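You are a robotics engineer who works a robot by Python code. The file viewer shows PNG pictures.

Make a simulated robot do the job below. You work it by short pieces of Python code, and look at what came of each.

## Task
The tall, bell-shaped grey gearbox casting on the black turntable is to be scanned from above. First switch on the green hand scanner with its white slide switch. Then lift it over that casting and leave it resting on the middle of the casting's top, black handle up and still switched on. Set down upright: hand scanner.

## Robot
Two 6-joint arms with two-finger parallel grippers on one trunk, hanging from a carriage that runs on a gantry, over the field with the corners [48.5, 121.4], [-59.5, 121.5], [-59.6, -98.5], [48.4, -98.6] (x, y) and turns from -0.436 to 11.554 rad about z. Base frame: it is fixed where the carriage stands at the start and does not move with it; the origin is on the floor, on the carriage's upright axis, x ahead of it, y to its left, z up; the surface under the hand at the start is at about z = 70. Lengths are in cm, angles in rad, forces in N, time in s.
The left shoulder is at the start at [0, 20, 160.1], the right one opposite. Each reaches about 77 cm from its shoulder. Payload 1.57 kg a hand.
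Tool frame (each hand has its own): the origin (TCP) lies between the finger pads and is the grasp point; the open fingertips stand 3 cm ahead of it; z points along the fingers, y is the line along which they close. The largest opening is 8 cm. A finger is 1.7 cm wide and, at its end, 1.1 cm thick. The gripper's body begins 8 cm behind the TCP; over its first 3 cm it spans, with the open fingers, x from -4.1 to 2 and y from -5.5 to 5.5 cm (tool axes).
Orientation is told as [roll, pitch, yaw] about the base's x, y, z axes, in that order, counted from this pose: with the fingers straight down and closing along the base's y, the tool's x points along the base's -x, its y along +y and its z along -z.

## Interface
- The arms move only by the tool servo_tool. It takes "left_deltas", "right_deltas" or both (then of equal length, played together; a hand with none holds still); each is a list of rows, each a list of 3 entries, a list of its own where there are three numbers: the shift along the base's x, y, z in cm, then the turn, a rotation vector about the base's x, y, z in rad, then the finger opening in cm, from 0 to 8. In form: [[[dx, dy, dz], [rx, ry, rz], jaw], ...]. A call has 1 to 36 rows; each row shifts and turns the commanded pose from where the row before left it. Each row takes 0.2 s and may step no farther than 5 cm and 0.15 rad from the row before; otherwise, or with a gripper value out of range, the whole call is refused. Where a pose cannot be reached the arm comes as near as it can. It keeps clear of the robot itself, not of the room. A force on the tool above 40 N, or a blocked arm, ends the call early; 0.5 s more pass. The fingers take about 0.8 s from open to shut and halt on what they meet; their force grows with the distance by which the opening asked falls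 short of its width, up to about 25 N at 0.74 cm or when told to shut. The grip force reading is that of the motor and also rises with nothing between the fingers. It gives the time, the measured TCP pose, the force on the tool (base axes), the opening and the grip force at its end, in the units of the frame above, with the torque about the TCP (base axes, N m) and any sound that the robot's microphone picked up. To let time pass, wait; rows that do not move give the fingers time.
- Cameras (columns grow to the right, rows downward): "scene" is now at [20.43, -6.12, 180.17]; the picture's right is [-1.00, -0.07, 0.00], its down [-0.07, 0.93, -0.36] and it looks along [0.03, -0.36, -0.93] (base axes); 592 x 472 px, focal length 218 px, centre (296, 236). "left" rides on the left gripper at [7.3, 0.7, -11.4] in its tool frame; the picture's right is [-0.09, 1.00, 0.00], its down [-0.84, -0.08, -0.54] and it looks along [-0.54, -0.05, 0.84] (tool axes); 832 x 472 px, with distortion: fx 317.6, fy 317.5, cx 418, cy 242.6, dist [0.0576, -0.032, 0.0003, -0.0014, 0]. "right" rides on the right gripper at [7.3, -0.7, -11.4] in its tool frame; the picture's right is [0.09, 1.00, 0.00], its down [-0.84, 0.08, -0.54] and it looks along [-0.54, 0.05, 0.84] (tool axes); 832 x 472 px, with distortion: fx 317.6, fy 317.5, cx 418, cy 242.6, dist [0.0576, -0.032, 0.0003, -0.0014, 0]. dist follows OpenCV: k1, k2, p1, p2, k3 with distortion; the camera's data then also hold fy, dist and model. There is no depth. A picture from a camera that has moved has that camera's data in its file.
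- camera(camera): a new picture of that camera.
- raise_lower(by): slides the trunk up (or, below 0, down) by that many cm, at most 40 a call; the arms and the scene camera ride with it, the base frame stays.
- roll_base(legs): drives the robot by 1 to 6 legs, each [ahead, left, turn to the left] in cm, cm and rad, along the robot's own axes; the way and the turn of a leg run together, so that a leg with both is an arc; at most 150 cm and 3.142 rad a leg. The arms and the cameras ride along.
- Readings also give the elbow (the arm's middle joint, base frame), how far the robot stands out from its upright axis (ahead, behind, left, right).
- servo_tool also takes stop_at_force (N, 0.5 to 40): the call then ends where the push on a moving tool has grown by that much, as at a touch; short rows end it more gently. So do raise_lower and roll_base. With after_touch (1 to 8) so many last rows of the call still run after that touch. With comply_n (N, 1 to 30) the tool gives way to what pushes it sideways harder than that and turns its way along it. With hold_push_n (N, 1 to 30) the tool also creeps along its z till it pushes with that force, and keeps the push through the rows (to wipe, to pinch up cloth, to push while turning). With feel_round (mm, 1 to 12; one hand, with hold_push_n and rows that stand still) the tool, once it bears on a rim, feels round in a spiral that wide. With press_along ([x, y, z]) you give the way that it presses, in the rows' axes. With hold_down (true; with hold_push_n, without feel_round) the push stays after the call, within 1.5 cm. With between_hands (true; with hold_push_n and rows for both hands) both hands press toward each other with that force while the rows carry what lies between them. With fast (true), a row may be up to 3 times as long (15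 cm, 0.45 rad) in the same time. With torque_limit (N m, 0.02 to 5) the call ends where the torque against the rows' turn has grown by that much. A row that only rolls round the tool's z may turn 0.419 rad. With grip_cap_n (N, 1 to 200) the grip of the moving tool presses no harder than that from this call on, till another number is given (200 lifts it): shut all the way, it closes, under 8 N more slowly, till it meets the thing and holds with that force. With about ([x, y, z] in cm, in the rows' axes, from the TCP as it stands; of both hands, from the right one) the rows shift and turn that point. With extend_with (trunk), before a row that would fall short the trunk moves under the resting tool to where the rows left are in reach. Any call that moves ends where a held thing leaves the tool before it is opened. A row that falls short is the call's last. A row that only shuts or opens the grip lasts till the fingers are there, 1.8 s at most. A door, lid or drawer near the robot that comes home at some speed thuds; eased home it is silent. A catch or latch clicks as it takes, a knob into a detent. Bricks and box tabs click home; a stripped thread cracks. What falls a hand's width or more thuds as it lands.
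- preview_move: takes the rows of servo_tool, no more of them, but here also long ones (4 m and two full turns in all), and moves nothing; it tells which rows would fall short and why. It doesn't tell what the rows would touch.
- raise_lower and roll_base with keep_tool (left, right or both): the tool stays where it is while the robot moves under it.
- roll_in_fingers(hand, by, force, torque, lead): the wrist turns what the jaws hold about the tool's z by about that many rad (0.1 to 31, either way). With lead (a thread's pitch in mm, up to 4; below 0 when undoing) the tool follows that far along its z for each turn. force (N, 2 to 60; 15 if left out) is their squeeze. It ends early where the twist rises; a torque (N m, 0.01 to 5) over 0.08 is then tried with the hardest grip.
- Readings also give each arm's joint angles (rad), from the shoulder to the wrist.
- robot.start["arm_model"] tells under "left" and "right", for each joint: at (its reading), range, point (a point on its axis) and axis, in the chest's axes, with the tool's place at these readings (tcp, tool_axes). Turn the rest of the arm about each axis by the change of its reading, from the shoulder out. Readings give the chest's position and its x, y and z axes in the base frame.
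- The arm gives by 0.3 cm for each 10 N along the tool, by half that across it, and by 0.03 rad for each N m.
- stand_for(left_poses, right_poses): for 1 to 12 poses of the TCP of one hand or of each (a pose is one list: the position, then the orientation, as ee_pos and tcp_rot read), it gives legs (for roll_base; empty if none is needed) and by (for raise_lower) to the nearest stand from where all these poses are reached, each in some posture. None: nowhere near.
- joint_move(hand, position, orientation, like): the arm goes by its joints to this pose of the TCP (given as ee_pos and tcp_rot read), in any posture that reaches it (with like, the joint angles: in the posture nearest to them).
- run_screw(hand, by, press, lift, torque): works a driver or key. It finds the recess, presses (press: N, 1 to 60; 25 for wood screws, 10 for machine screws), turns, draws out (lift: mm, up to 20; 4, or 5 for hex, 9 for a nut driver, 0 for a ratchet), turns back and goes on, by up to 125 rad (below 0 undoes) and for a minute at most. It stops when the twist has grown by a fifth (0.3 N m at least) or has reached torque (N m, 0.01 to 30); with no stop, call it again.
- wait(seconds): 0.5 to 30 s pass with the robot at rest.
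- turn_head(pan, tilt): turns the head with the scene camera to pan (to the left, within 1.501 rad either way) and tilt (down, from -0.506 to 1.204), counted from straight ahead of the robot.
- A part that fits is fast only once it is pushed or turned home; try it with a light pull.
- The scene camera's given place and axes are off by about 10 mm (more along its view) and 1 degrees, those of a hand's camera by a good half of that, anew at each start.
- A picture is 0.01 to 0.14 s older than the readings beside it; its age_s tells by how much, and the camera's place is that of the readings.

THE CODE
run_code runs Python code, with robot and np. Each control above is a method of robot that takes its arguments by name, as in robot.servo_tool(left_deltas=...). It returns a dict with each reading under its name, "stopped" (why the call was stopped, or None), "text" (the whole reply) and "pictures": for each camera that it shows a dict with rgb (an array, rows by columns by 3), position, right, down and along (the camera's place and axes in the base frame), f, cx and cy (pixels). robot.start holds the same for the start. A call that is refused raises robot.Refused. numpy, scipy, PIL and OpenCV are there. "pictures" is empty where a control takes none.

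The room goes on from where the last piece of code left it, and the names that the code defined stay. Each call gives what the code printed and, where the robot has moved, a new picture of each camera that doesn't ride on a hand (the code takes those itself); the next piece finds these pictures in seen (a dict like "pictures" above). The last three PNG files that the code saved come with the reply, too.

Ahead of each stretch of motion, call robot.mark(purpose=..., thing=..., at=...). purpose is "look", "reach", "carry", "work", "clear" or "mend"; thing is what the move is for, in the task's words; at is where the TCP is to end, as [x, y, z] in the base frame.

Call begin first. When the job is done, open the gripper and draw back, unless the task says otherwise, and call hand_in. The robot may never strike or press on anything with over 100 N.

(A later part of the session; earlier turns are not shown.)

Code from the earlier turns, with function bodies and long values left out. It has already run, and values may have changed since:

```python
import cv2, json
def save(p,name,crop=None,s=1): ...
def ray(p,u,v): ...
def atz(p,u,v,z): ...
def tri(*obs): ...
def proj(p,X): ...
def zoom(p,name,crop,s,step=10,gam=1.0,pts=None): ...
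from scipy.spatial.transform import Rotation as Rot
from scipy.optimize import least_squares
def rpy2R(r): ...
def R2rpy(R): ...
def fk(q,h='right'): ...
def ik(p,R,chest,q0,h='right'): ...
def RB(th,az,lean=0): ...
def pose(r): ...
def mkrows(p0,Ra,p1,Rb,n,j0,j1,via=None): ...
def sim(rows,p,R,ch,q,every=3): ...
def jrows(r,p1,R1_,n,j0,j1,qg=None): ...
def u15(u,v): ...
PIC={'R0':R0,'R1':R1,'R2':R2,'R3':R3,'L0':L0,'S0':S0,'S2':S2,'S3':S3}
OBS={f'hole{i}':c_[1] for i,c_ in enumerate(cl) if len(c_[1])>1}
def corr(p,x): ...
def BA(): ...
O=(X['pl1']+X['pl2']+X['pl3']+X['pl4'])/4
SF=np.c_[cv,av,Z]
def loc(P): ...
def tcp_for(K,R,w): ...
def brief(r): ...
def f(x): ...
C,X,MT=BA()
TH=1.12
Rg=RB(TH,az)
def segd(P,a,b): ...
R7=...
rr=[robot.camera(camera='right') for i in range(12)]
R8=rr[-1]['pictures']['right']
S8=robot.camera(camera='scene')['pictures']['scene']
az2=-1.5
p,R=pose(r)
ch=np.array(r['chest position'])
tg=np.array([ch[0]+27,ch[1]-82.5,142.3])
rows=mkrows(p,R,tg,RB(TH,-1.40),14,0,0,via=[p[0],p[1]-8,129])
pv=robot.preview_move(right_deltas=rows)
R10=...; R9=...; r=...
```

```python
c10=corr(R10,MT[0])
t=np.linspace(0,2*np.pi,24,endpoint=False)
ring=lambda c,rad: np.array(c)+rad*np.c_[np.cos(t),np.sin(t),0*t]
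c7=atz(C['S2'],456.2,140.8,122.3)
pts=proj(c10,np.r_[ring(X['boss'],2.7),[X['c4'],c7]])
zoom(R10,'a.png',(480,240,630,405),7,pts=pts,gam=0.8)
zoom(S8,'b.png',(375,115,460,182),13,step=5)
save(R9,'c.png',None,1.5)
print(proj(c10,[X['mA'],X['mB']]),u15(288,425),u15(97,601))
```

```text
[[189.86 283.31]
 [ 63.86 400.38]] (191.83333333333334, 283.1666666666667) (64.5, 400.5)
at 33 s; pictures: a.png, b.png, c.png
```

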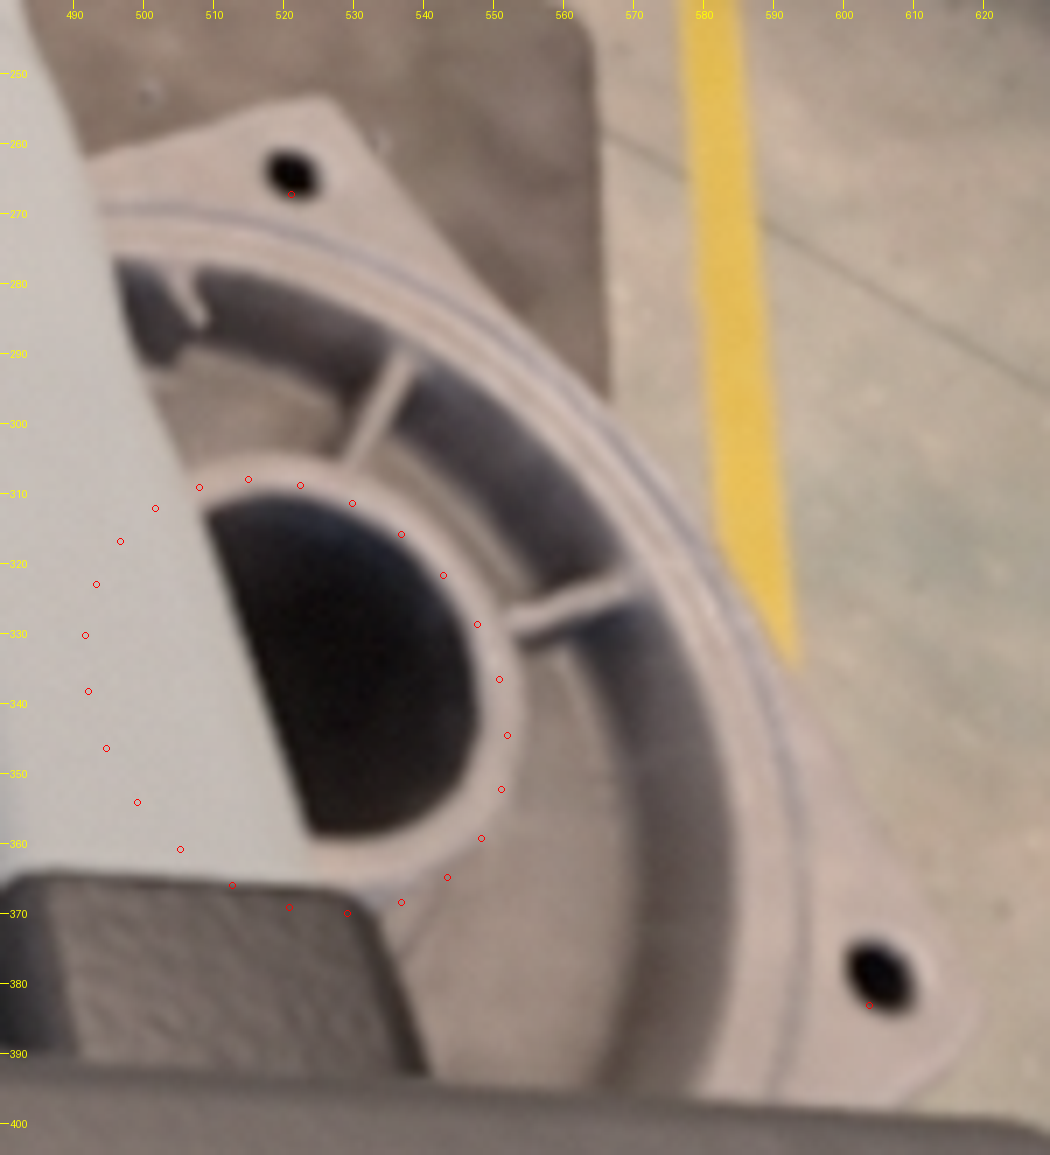

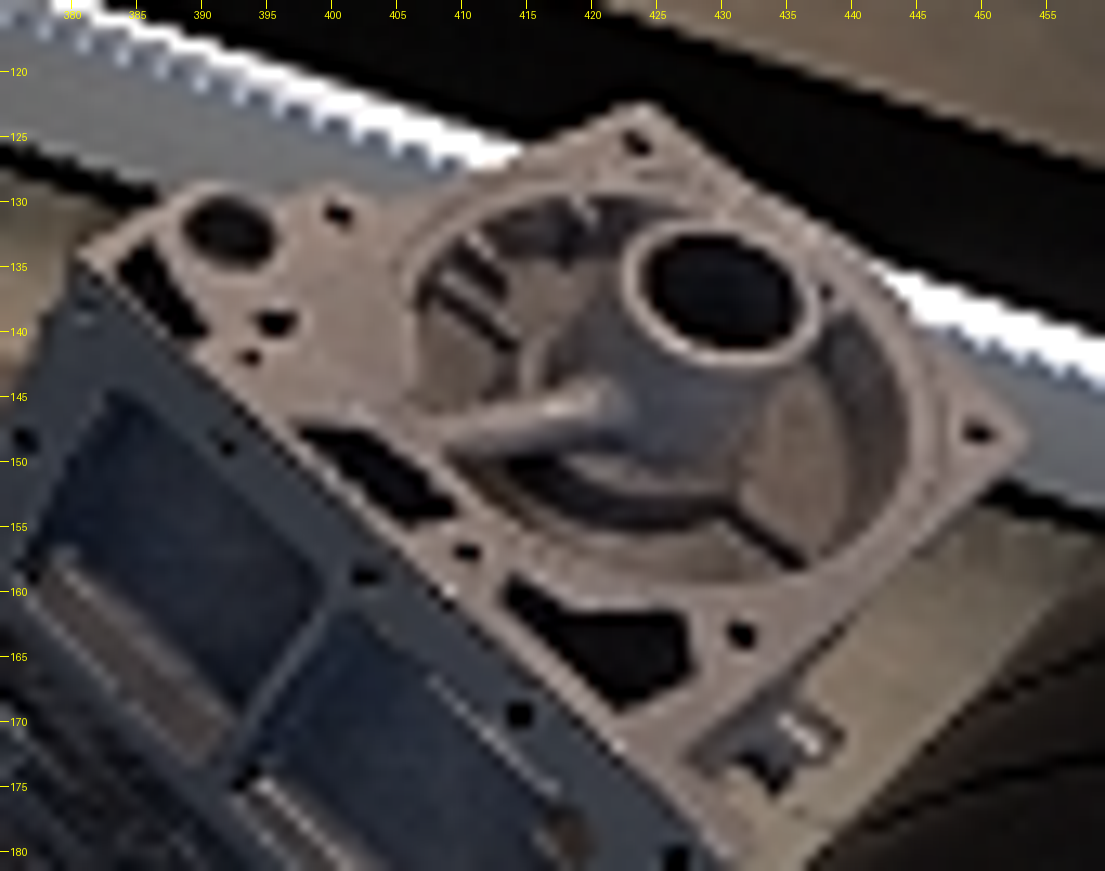

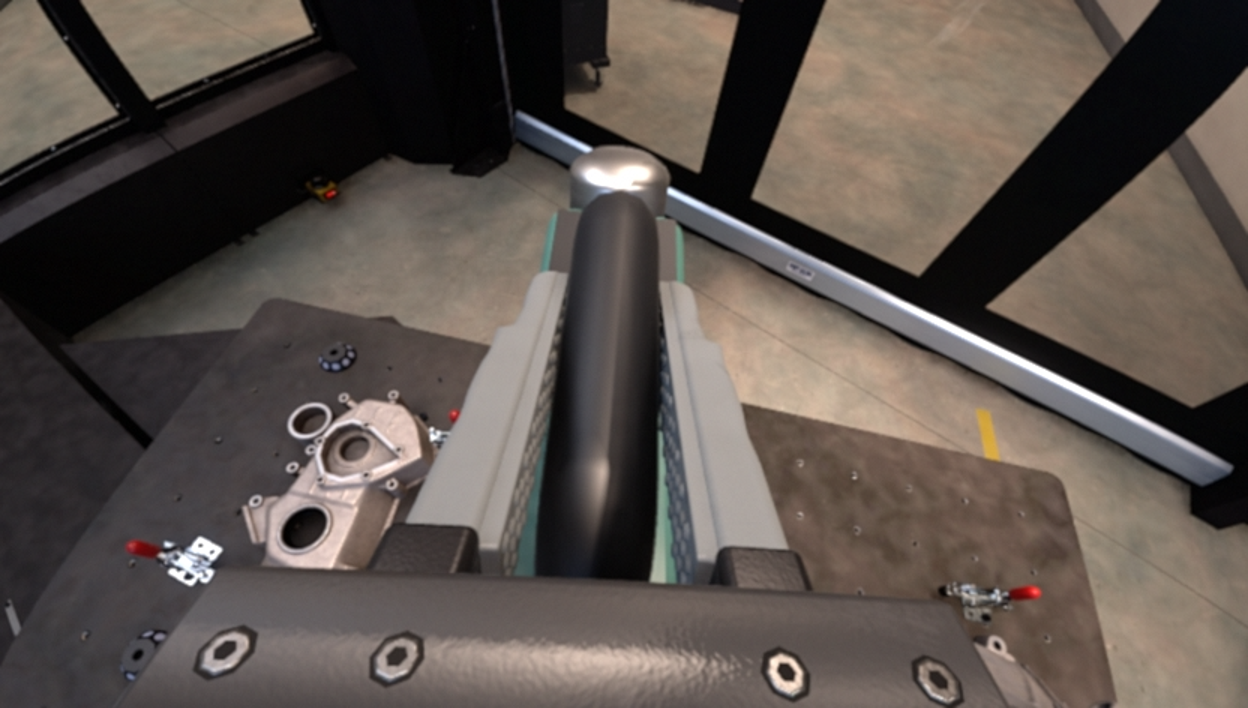

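```python
E=[(509,312.5),(519,310),(530,312.7),(540,320),(546,330),(548.2,341),(546,351),(539,357.5),(530,359.5),(524,359)]
Q=np.array([atz(c10,u,v,125.5) for u,v in E])
s=least_squares(lambda x:np.linalg.norm(Q[:,:2]-x[:2],axis=1)-x[2],[-3,-35,2]);print(s.x,s.fun)
PIC.update({'R10':R10,'S8':S8})
OBS['boss'].update({'R10':tuple(proj(c10,[*s.x[:2],125.5])[0]),'S8':(430.2,136.9)})
OBS['c4'].update({'R10':(521.2,264.3),'S8':(423.4,125.5)})
OBS['c7']={'R10':(605.2,379),'S8':(449.7,147.7),'S2':(456.2,140.8)}
OBS['c3']['S8']=(431.4,163.3);OBS['c2']['S8']=(410.4,157);OBS['c1']['S8']=(393.8,142);OBS['c6']['S8']=(392.1,132.3)
OBS['mA']['R10']=u15(286,425);OBS['mB']['R10']=u15(97,601)
MT0=MT
C,X,MT=BA()
for n in ('boss','c1','c2','c3','c4','c7'): print(n,X[n])
print('pose corr',C['R10']['position']-corr(R10,MT[0])['position'])
print('hand-only',atz(corr(R10,MT[0]),*OBS['boss']['R10'],X['boss'][2]))
zoom(R7,'a.png',(350,85,470,195),8);zoom(R10,'b.png',(350,85,470,195),8)
```

```text
[ -2.92 -35.45   2.18] [ 0.    0.01 -0.    0.   -0.03 -0.01  0.04  0.02 -0.02 -0.01]
rms 0.36 mounts [array([ 0.29,  0.16,  0.73, -0.49,  0.07,  0.13]), array([-0.06, -0.04,  0.97, -0.57, -0.25, -0.8 ]), array([ 0.16, -0.26, -0.21,  0.06,  0.85, -0.3 ])]
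boss [ -2.9  -35.42 125.44]
c1 [  8.72 -34.88 122.54]
c2 [  3.47 -28.36 122.61]
c3 [ -3.57 -26.14 122.74]
c4 [ -3.54 -44.32 122.4 ]
c7 [-11.63 -34.05 122.45]
pose corr [ 0.01  0.02 -0.01]
hand-only [ -2.93 -35.45 125.44]
at 33 s; pictures: a.png, b.png
```

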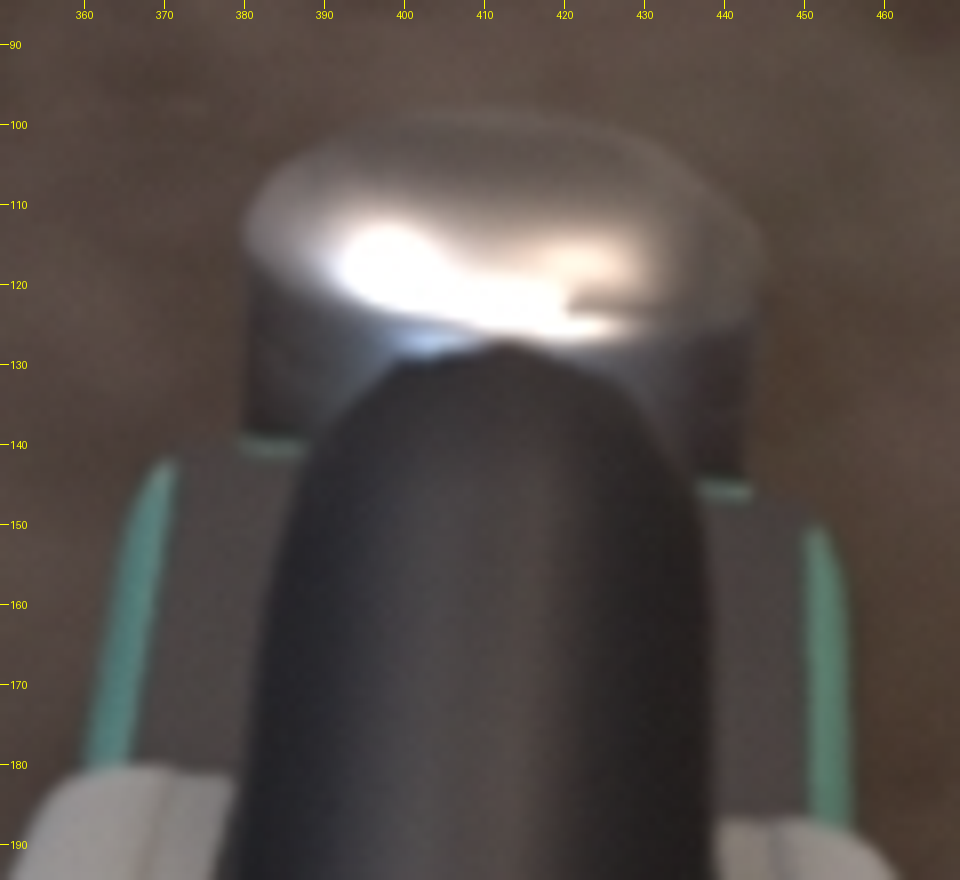

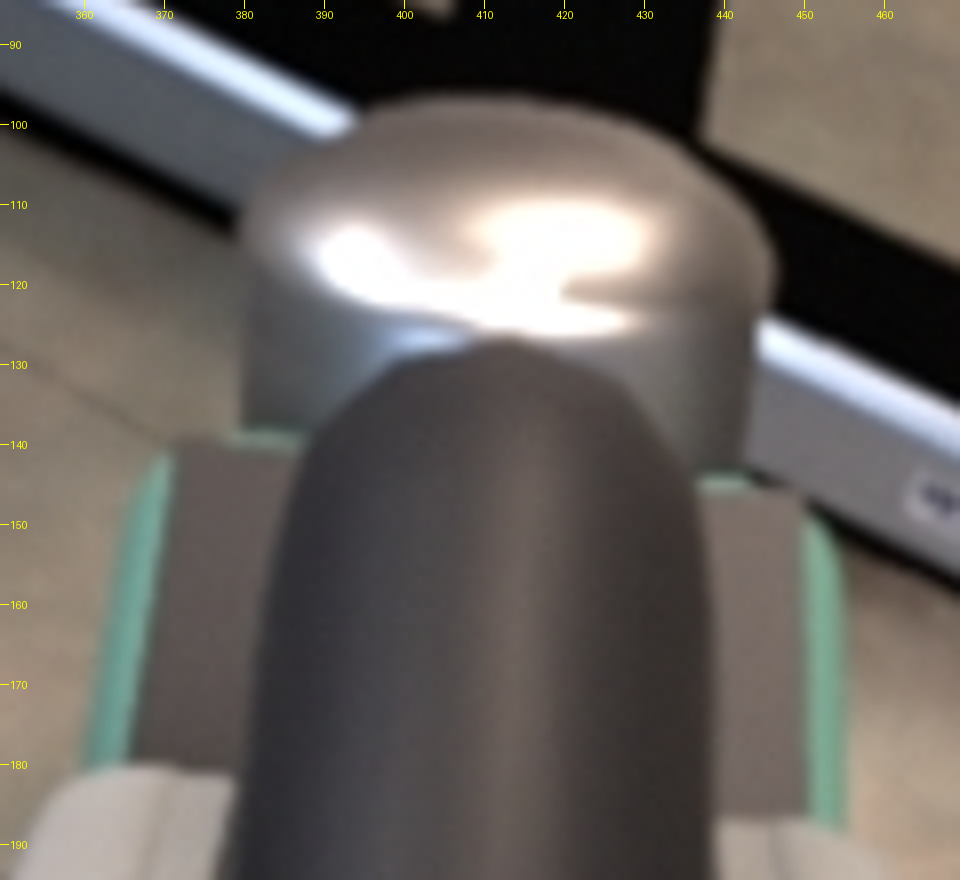

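```python
p,R=pose(r)
az2=-1.5; Rp=RB(1.120,az2)
B=np.array([-2.92,-35.44,138.2])
rows=mkrows(p,R,B,Rp,9,0,0,via=[-2.5,-35.3,142.3])
dn=[[[0,0,-0.15],[0,0,0],0] for i in range(22)]
pv=robot.preview_move(right_deltas=rows+dn);print(pv['text'])
if 'fall short' not in pv['text']:
    robot.mark(purpose='carry',thing='hand scanner',at=[-2.92,-35.44,136.3])
    r=robot.servo_tool(right_deltas=rows); brief(r)
    p,R=pose(r)
    if not r['stopped'] and r['right_contact_force'][2]<-6:
        dn[0]=[[B[0]-p[0],B[1]-p[1],-0.4],Rot.from_matrix(Rp@R.T).as_rotvec().tolist(),0]
        dn[1][0][2]=-0.35;dn[2][0][2]=-0.25
        r=robot.servo_tool(right_deltas=dn,stop_at_force=5); brief(r)
    R11=robot.camera(camera='right')['pictures']['right']; P11=pose(r)
    save(R11,'b.png',None,1.5)
```

```text
every row is in reach
stopped None
time 35.7
right_ee_pos [-2.92, -35.43, 138.21]
right_tcp_rot [0.002, 1.125, 1.64]
right_contact_force [0.3, -0.3, -8.2]
right_torque [-0.01, -0.03, 0.01]
right_opening 2.67
right_finger_force 24.5
right_joint angles [1.257, 0.81, 0.0, 1.03, -0.319, -0.752, -2.801]
chest position [-18.64, 50.44, 163.38]
>> right joints allow a turn about the tool's z of: [5.76, -0.175]
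stopped stopped in row 13 (right hand): the force on the tool changed by as much as was asked; the commanded pose now lies on the row's line, as far along as the tool got
time 38.8
right_ee_pos [-2.97, -35.6, 136.12]
right_tcp_rot [0.001, 1.118, 1.649]
right_contact_force [0.8, -0.2, -5.9]
right_torque [-0.1, 0.01, -0.01]
right_opening 2.67
right_finger_force 25.0
right_joint angles [1.26, 0.81, 0.0, 0.949, -0.328, -0.679, -2.782]
chest position [-18.63, 50.43, 163.38]
>> right joints allow a turn about the tool's z of: [5.76, -0.175]
>> stopped in row 13 (right hand): the force on the tool changed by as much as was asked; the commanded pose now lies on the row's line, as far along as the tool got
at 39 s; pictures: scene, b.png
```

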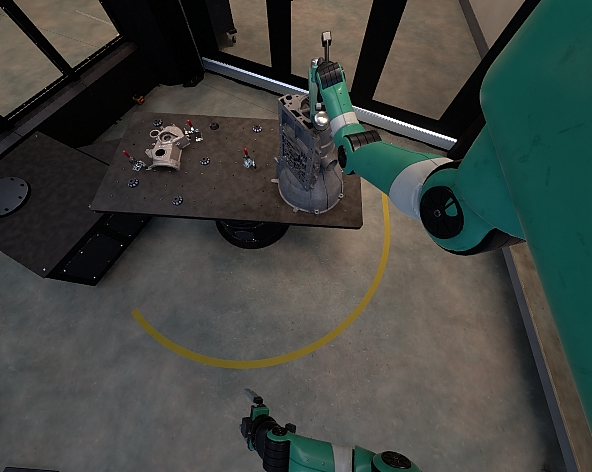

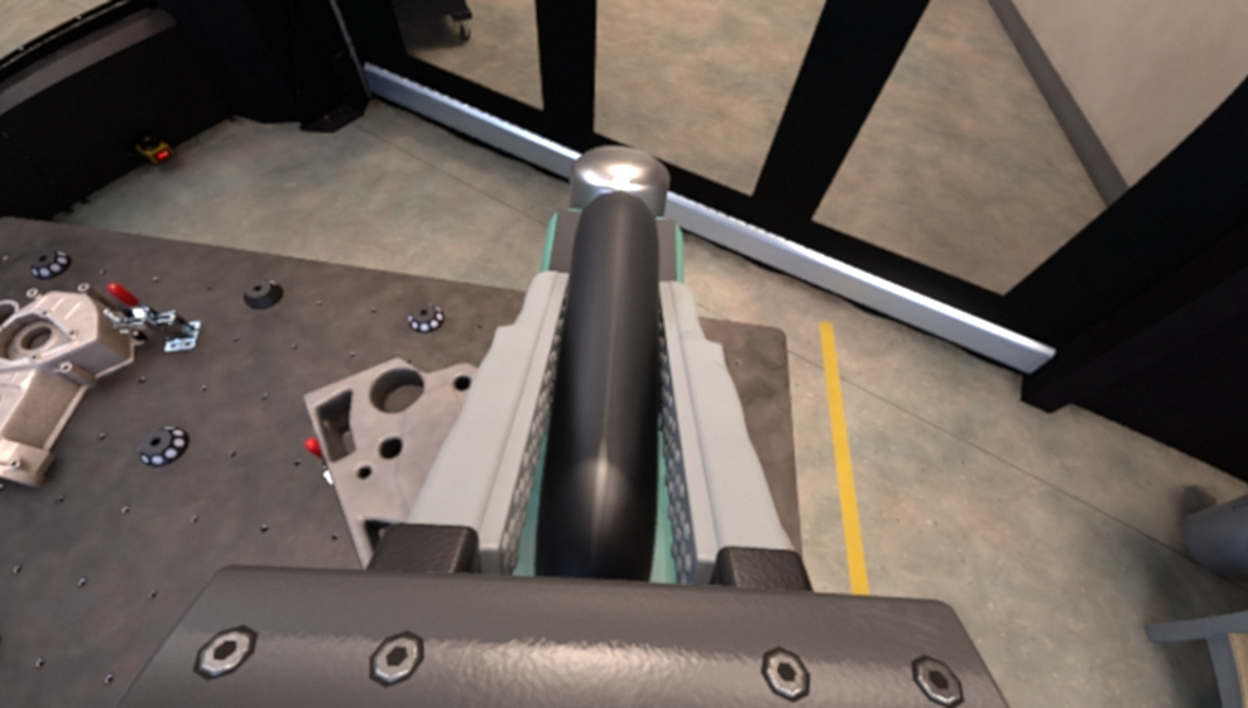

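```python
c11=corr(R11,MT[0]);print(proj(c11,[X['c1'],X['c1b'],X['c5'],X['c6']])*1.5)
r=robot.servo_tool(right_deltas=[[[0,0,-0.12],[0,0,0],0]]+[[[0,0,0],[0,0,0],0]]*4); brief(r)
S12=robot.camera(camera='scene')['pictures']['scene']
zoom(S12,'a.png',(270,40,360,140),10,gam=0.8)
```

```text
[[361.64 473.84]
 [390.67 449.47]
 [457.79 386.55]
 [394.62 390.2 ]]
stopped None
time 39.8
right_ee_pos [-2.93, -35.58, 136.13]
right_tcp_rot [0.008, 1.118, 1.655]
right_contact_force [-1.8, -0.4, -4.2]
right_torque [-0.1, 0.04, 0.02]
right_opening 2.67
right_finger_force 24.8
right_joint angles [1.258, 0.81, 0.0, 0.951, -0.335, -0.679, -2.779]
chest position [-18.64, 50.42, 163.38]
>> left_mean force: [0.02, -0.01, 0.21]
>> right_mean force: [-1.02, -0.27, -4.84]
>> right joints allow a turn about the tool's z of: [5.76, -0.175]
at 40 s; pictures: scene, a.png
```

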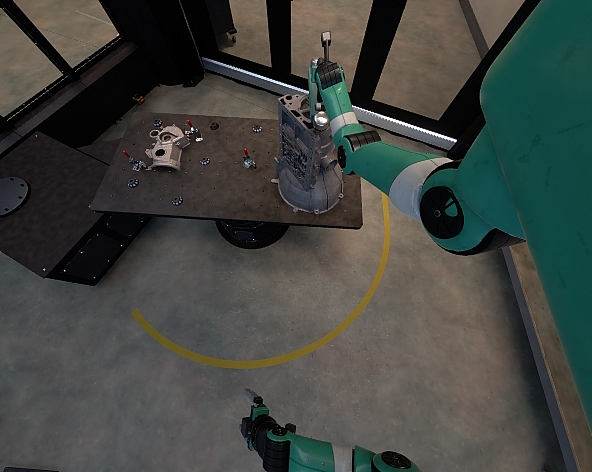

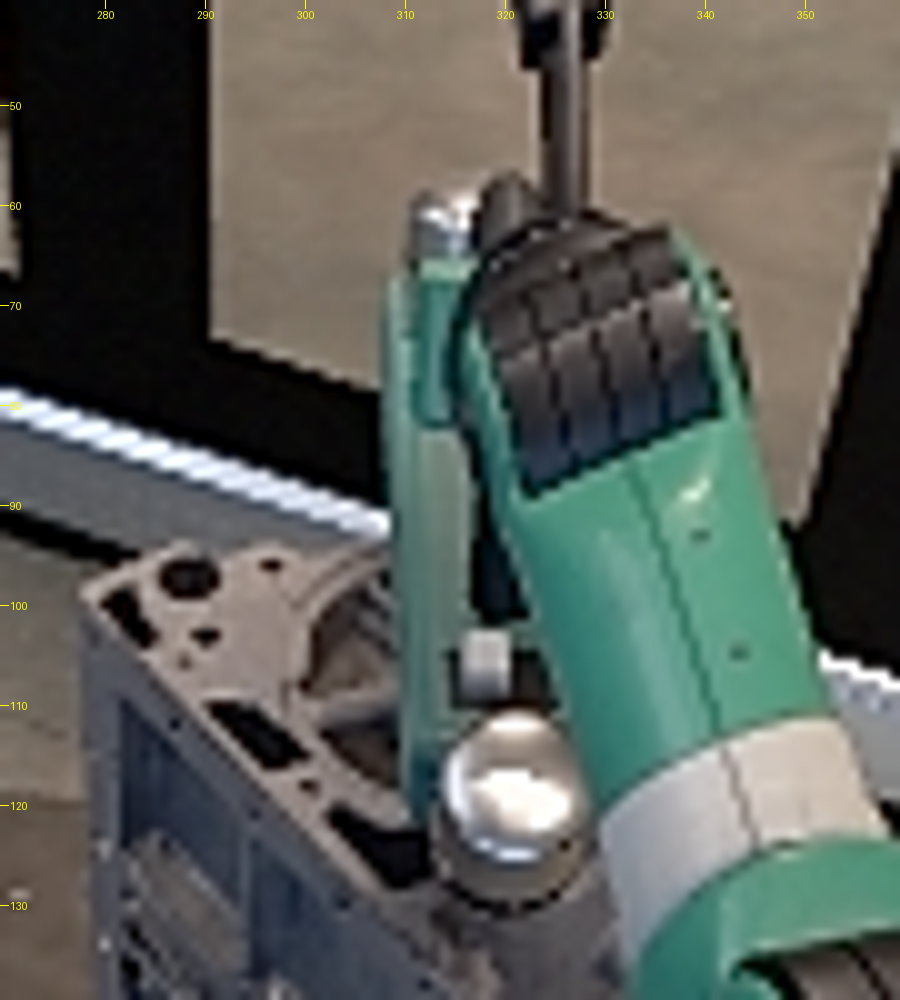

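```python
r=robot.servo_tool(right_deltas=[[[0,0,-0.12],[0,0,0],0]]*2+[[[0,0,0],[0,0,0],0]]*5); brief(r)
F=np.array(r['right_mean force'])+[0,0,8.3];T=np.array(r['right_torque']);rz=-0.107
print('centre of pressure cm',100*(rz*F[0]-T[1])/F[2],100*(T[0]+rz*F[1])/F[2])
R12=robot.camera(camera='right')['pictures']['right']; P12=pose(r)
zoom(R12,'b.png',(350,85,470,195),8)
```

```text
stopped None
time 41.3
right_ee_pos [-2.92, -35.62, 136.12]
right_tcp_rot [0.002, 1.119, 1.648]
right_contact_force [-1.1, 1.2, 3.2]
right_torque [-0.07, 0.0, -0.01]
right_opening 2.67
right_finger_force 25.2
right_joint angles [1.26, 0.808, 0.0, 0.949, -0.33, -0.677, -2.78]
chest position [-18.63, 50.39, 163.38]
>> left_mean force: [0.24, 0.09, -0.13]
>> right_mean force: [-0.76, 1.7, 1.67]
>> right joints allow a turn about the tool's z of: [5.76, -0.175]
centre of pressure cm 0.8156469408224674 -2.5265797392176528
at 41 s; pictures: scene, b.png
```

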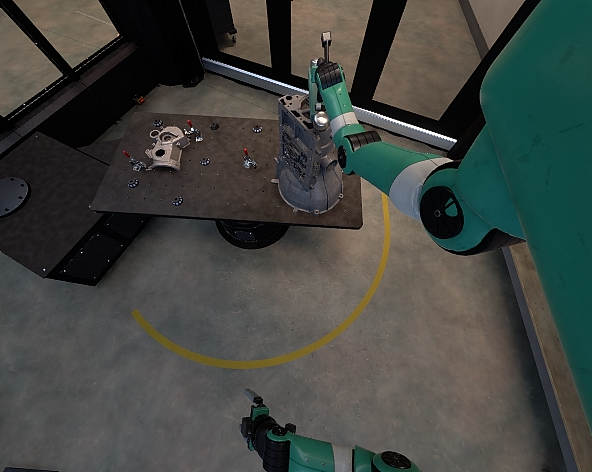

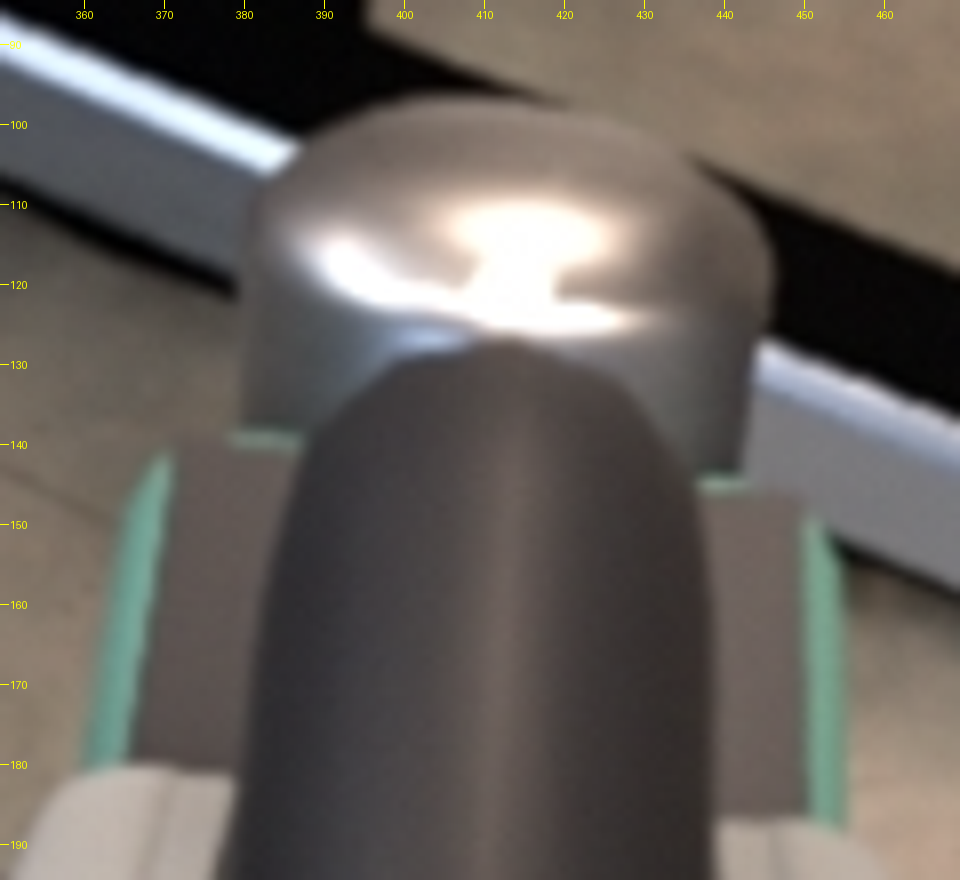

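```python
robot.mark(purpose='clear',thing='hand scanner',at=[-3.5,-27,148])
r=robot.servo_tool(right_deltas=[[[0,0,0],[0,0,0],j] for j in (2.3,2.65,3.0,3.4,3.4,3.4)]); brief(r)
R13=robot.camera(camera='right')['pictures']['right']; P13=pose(r)
zoom(R13,'a.png',(350,85,470,195),8); save(R13,'b.png',None,1.5)
```

```text
stopped None
time 45.3
right_ee_pos [-3.02, -35.25, 136.09]
right_tcp_rot [0.001, 1.12, 1.648]
right_contact_force [-0.4, -0.1, -0.1]
right_torque [0.0, -0.03, 0.0]
right_opening 3.39
right_finger_force 0.1
right_joint angles [1.26, 0.798, 0.0, 0.97, -0.328, -0.682, -2.782]
chest position [-18.63, 50.4, 163.38]
>> left_mean force: [0.01, 0.04, 0.03]
>> right_mean force: [0.07, -0.11, -1.74]
>> right joints allow a turn about the tool's z of: [5.76, -0.175]
at 45 s; pictures: scene, a.png, b.png
```

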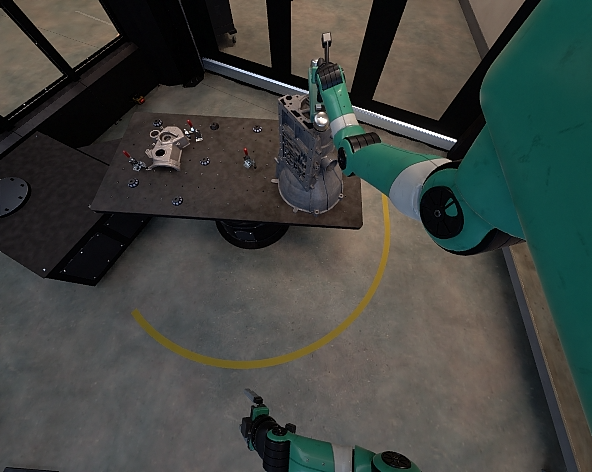

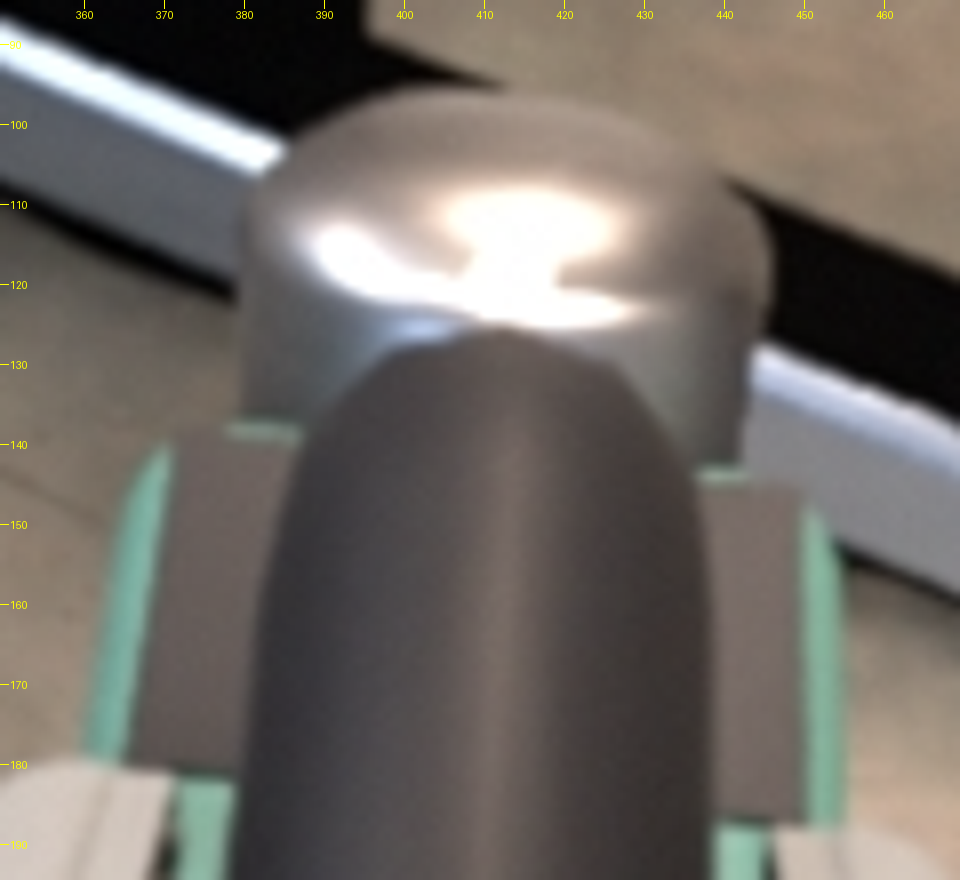

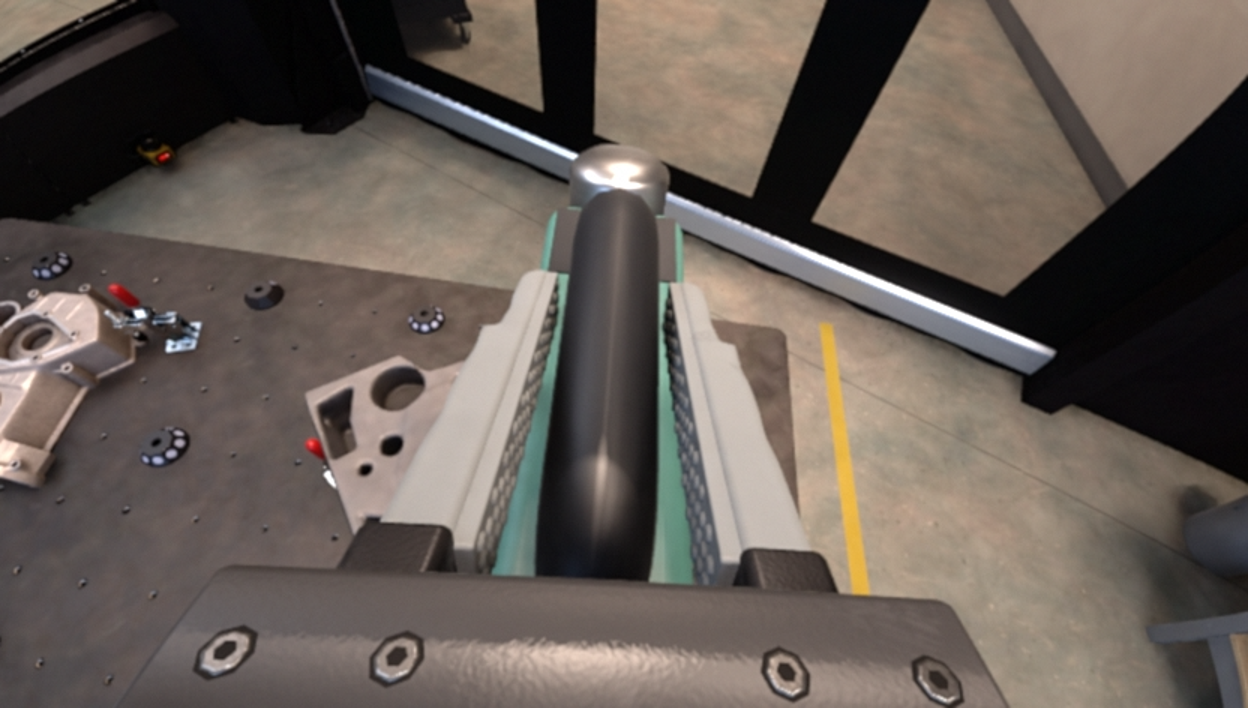

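```python
p,R=pose(r)
tg=np.array([-13,-22,150.])
rows=[[[0,0,0.2],[0,0,0],5.0],[[0,0,0.6],[0,0,0],6.5],[[0,0,1.2],[0,0,0],8]]
p1=p+[0,0,2]
n=12;Re=RB(1.42,-1.6);w=Rot.from_matrix(Re@R.T).as_rotvec()
tt=np.linspace(0,1,n+1);s_=tt+0.6*tt*tt*(1-tt)
cp=[p1,p1+[0,0.5,7],np.array([-4,-31,149]),tg]
P=np.array([(1-k)**3*cp[0]+3*k*(1-k)**2*cp[1]+3*k*k*(1-k)*cp[2]+k**3*cp[3] for k in s_])
rows+=[[(P[i+1]-P[i]).tolist(),(w*(s_[i+1]-s_[i])).tolist(),8] for i in range(n)]
print(P)
sim(rows,p,R,np.array(r['chest position']),r['right_joint angles'])
pv=robot.preview_move(right_deltas=rows);print(pv['text'])
if 'fall short' not in pv['text']:
    robot.mark(purpose='clear',thing='hand scanner',at=tg.tolist())
    r=robot.servo_tool(right_deltas=rows); brief(r)
    R14=robot.camera(camera='right')['pictures']['right']; S14=robot.camera(camera='scene')['pictures']['scene']
    zoom(S14,'a.png',(270,40,360,140),10,gam=0.8); save(R14,'b.png',None,1.5)
```

```text
[[ -3.02 -35.25 138.09]
 [ -3.05 -35.04 139.85]
 [ -3.16 -34.65 141.58]
 [ -3.4  -34.04 143.22]
 [ -3.82 -33.18 144.71]
 [ -4.46 -32.09 146.02]
 [ -5.33 -30.78 147.13]
 [ -6.44 -29.29 148.04]
 [ -7.73 -27.69 148.74]
 [ -9.16 -26.05 149.26]
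 [-10.6  -24.48 149.63]
 [-11.92 -23.09 149.86]
 [-13.   -22.   150.  ]]
0 [ -3.02 -35.25 136.29] [ 1.27  0.79  0.    0.98 -0.32 -0.69 -2.8 ] 0.0
3 [ -3.05 -35.04 139.85] [ 1.26  0.79  0.    1.11 -0.31 -0.8  -2.82] 0.0
6 [ -3.82 -33.18 144.71] [ 1.25  0.73  0.    1.37 -0.34 -0.91 -2.83] 0.0
8 [ -5.33 -30.78 147.13] [ 1.25  0.65  0.    1.57 -0.35 -0.96 -2.86] 0.32
9 [ -6.44 -29.29 148.04] [ 1.27  0.59  0.    1.68 -0.35 -0.96 -2.87] 0.69
10 [ -7.73 -27.69 148.74] [ 1.28  0.53  0.    1.78 -0.35 -0.96 -2.89] 0.99
11 [ -9.16 -26.05 149.26] [ 1.3   0.47  0.    1.88 -0.33 -0.96 -2.91] 1.21
12 [-10.6  -24.48 149.63] [ 1.32  0.42  0.    1.97 -0.31 -0.96 -2.93] 1.35
13 [-11.92 -23.09 149.86] [ 1.35  0.37  0.    2.04 -0.29 -0.96 -2.95] 1.43
14 [-13. -22. 150.] [ 1.37  0.33  0.    2.1  -0.27 -0.96 -2.97] 1.46
right hand would fall short: row 10, 11, 12, 14 (row 10: joint 5 at its end (1 is at the shoulder); short by 2.2 cm and 0.017 rad; another posture of the arm reaches the last pose; with extend_with the robot looks for a place from which the rows are in reach)
at 45 s; pictures: scene
```

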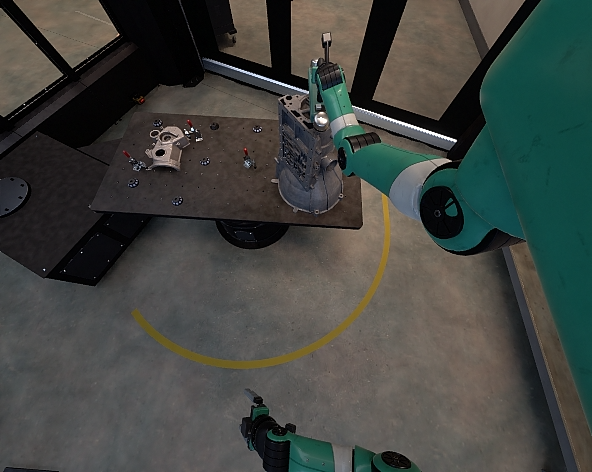

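```python
tg=np.array([-19,-30,150.])
rows=[[[0,0,0.2],[0,0,0],5.0],[[0,0,0.6],[0,0,0],6.5],[[0,0,1.2],[0,0,0],8]]
Re=RB(1.42,-1.68);w=Rot.from_matrix(Re@R.T).as_rotvec()
cp=[p1,p1+[0,0.3,7],np.array([-4,-33.5,149]),tg]
P=np.array([(1-k)**3*cp[0]+3*k*(1-k)**2*cp[1]+3*k*k*(1-k)*cp[2]+k**3*cp[3] for k in s_])
rows+=[[(P[i+1]-P[i]).tolist(),(w*(s_[i+1]-s_[i])).tolist(),8] for i in range(n)]
print(P)
sim(rows,p,R,np.array(r['chest position']),r['right_joint angles'])
pv=robot.preview_move(right_deltas=rows);print(pv['text'])
if 'fall short' not in pv['text']:
    robot.mark(purpose='clear',thing='hand scanner',at=tg.tolist())
    r=robot.servo_tool(right_deltas=rows); brief(r)
    R14=robot.camera(camera='right')['pictures']['right']; S14=robot.camera(camera='scene')['pictures']['scene']
    zoom(S14,'a.png',(270,40,360,140),10,gam=0.8); save(R14,'b.png',None,1.5)
```

```text
[[ -3.02 -35.25 138.09]
 [ -3.05 -35.14 139.85]
 [ -3.19 -34.97 141.58]
 [ -3.53 -34.71 143.22]
 [ -4.14 -34.37 144.71]
 [ -5.11 -33.94 146.02]
 [ -6.47 -33.42 147.13]
 [ -8.23 -32.84 148.04]
 [-10.32 -32.21 148.74]
 [-12.64 -31.57 149.26]
 [-15.01 -30.96 149.63]
 [-17.21 -30.42 149.86]
 [-19.   -30.   150.  ]]
0 [ -3.02 -35.25 136.29] [ 1.27  0.79  0.    0.98 -0.32 -0.69 -2.8 ] 0.0
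3 [ -3.05 -35.14 139.85] [ 1.26  0.8   0.    1.1  -0.32 -0.79 -2.81] 0.0
6 [ -4.14 -34.37 144.71] [ 1.25  0.77  0.    1.28 -0.39 -0.88 -2.79] 0.0
9 [ -8.23 -32.84 148.04] [ 1.3   0.7   0.    1.5  -0.39 -0.93 -2.83] 0.0
12 [-15.01 -30.96 149.63] [ 1.43  0.61  0.    1.69 -0.29 -0.94 -2.93] 0.0
14 [-19. -30. 150.] [ 1.52  0.57  0.    1.77 -0.2  -0.92 -2.99] 0.0
every row is in reach
stopped None
time 48.7
right_ee_pos [-18.77, -30.19, 149.67]
right_tcp_rot [0.012, 1.415, 1.476]
right_contact_force [0.4, 0.4, -0.1]
right_torque [0.02, 0.01, 0.02]
right_opening 7.99
right_finger_force 0.1
right_joint angles [1.504, 0.564, 0.0, 1.756, -0.208, -0.916, -2.99]
chest position [-18.63, 50.39, 163.38]
>> right joints allow a turn about the tool's z of: [5.934, 0.0]
at 49 s; pictures: scene, a.png, b.png
```

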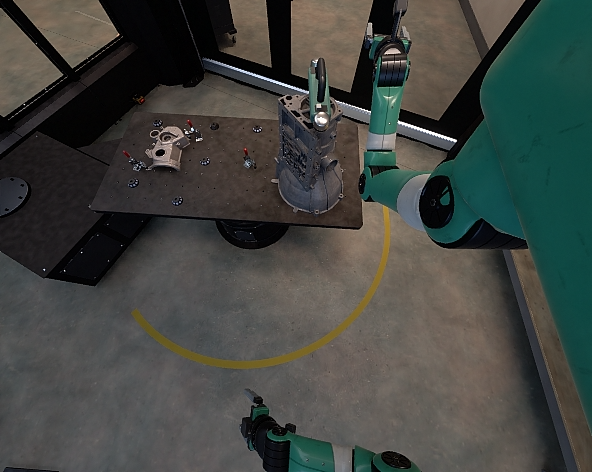

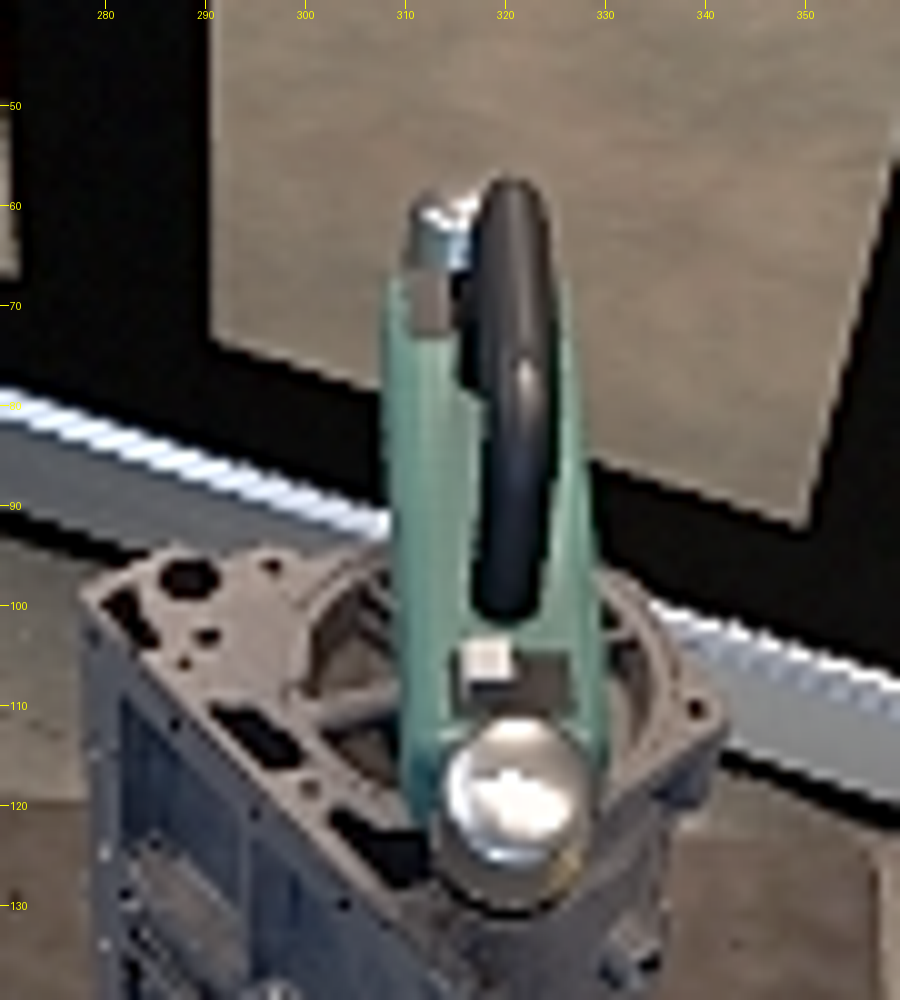

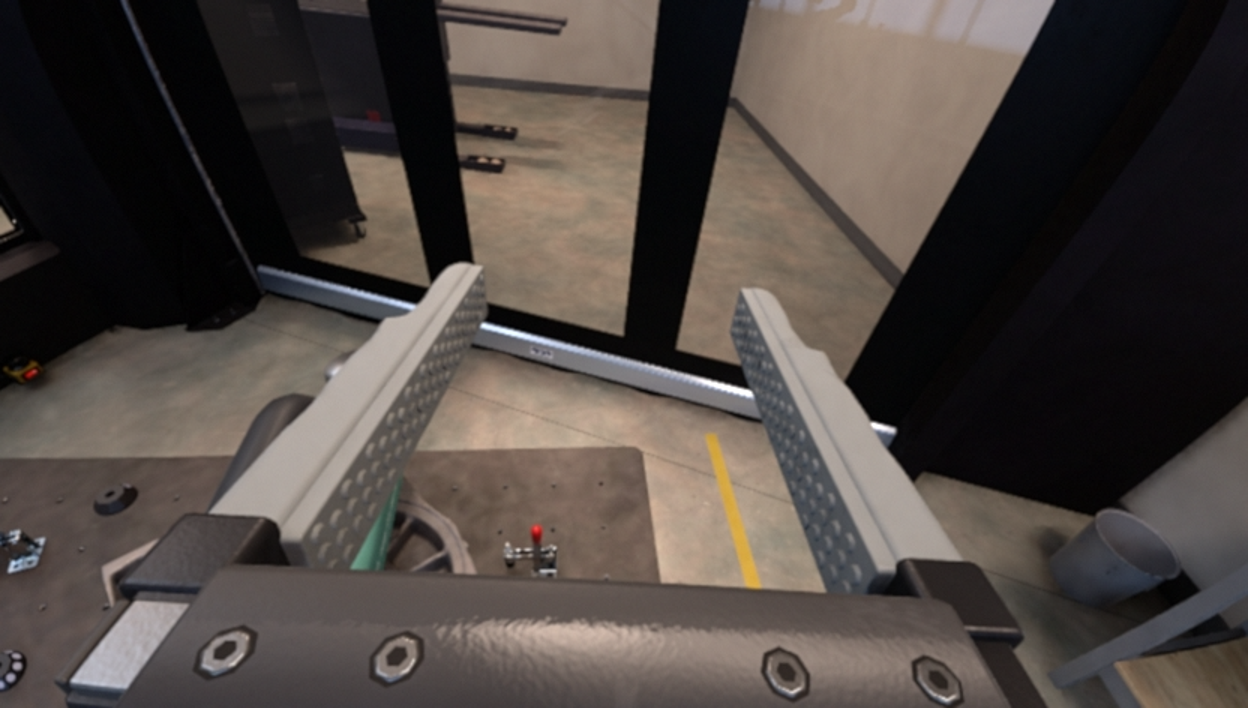

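```python
r=robot.wait(seconds=2)
S15=robot.camera(camera='scene')['pictures']['scene'];R15=robot.camera(camera='right')['pictures']['right']
g=lambda p,c:cv2.cvtColor(p['rgb'][c[1]:c[3],c[0]:c[2]],cv2.COLOR_RGB2GRAY).astype(np.float32)
print(cv2.phaseCorrelate(g(S14,(304,54,336,134)),g(S15,(304,54,336,134))))
print(cv2.phaseCorrelate(g(R14,(150,230,230,310)),g(R15,(150,230,230,310))))
c15=corr(S15,MT[2]);print('plate centre',atz(c15,320.6,107.8,129.9),'knob',atz(c15,318.2,105.5,130.9))
zoom(S15,'a.png',(270,40,360,140),10,gam=0.8)
```

```text
((0.00013804219716995192, 0.015039419049486469), 1.0065187455620617)
((-0.14012226647482606, 0.24378147997957456), 1.004275693744421)
plate centre [ -3.43 -25.17 129.9 ] knob [ -2.49 -24.91 130.9 ]
at 51 s; pictures: scene, a.png
```

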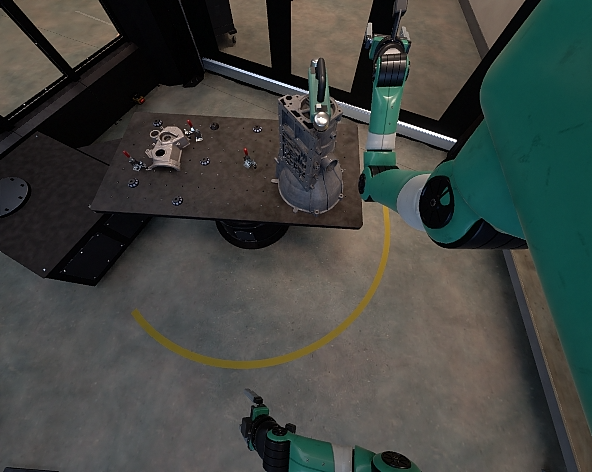

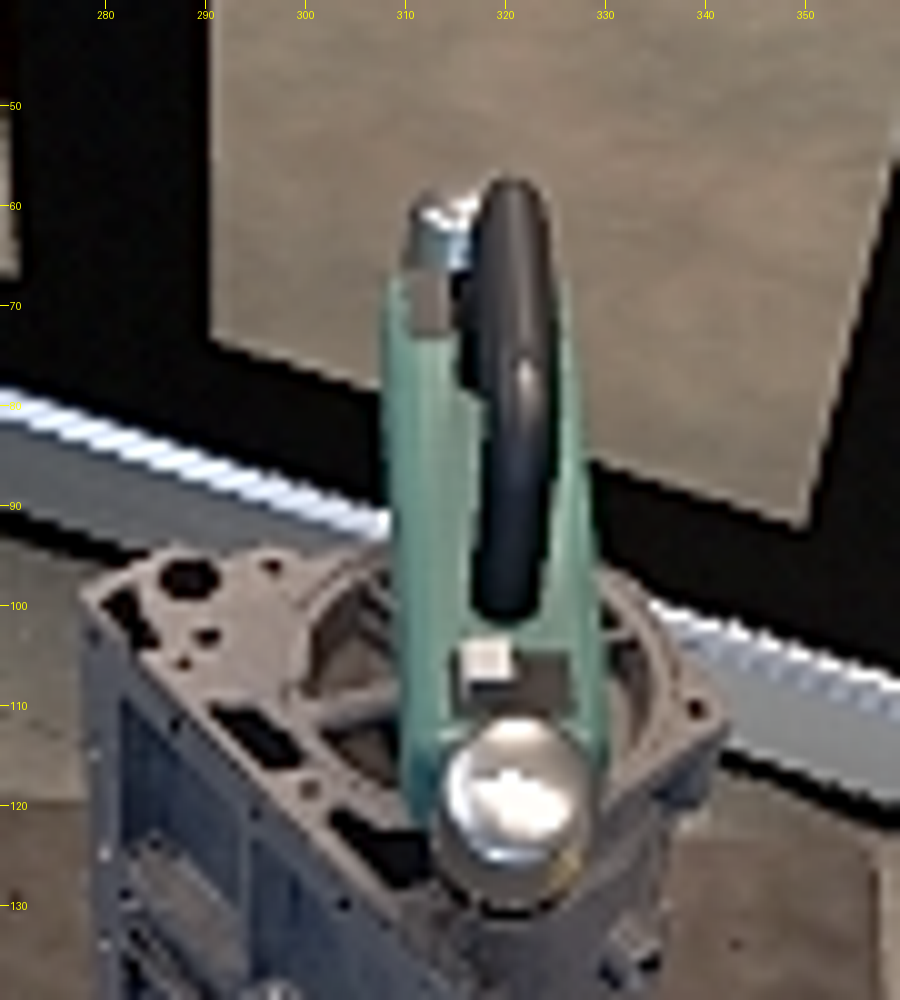

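Request:
hand_in()

```text
Handed in.
```

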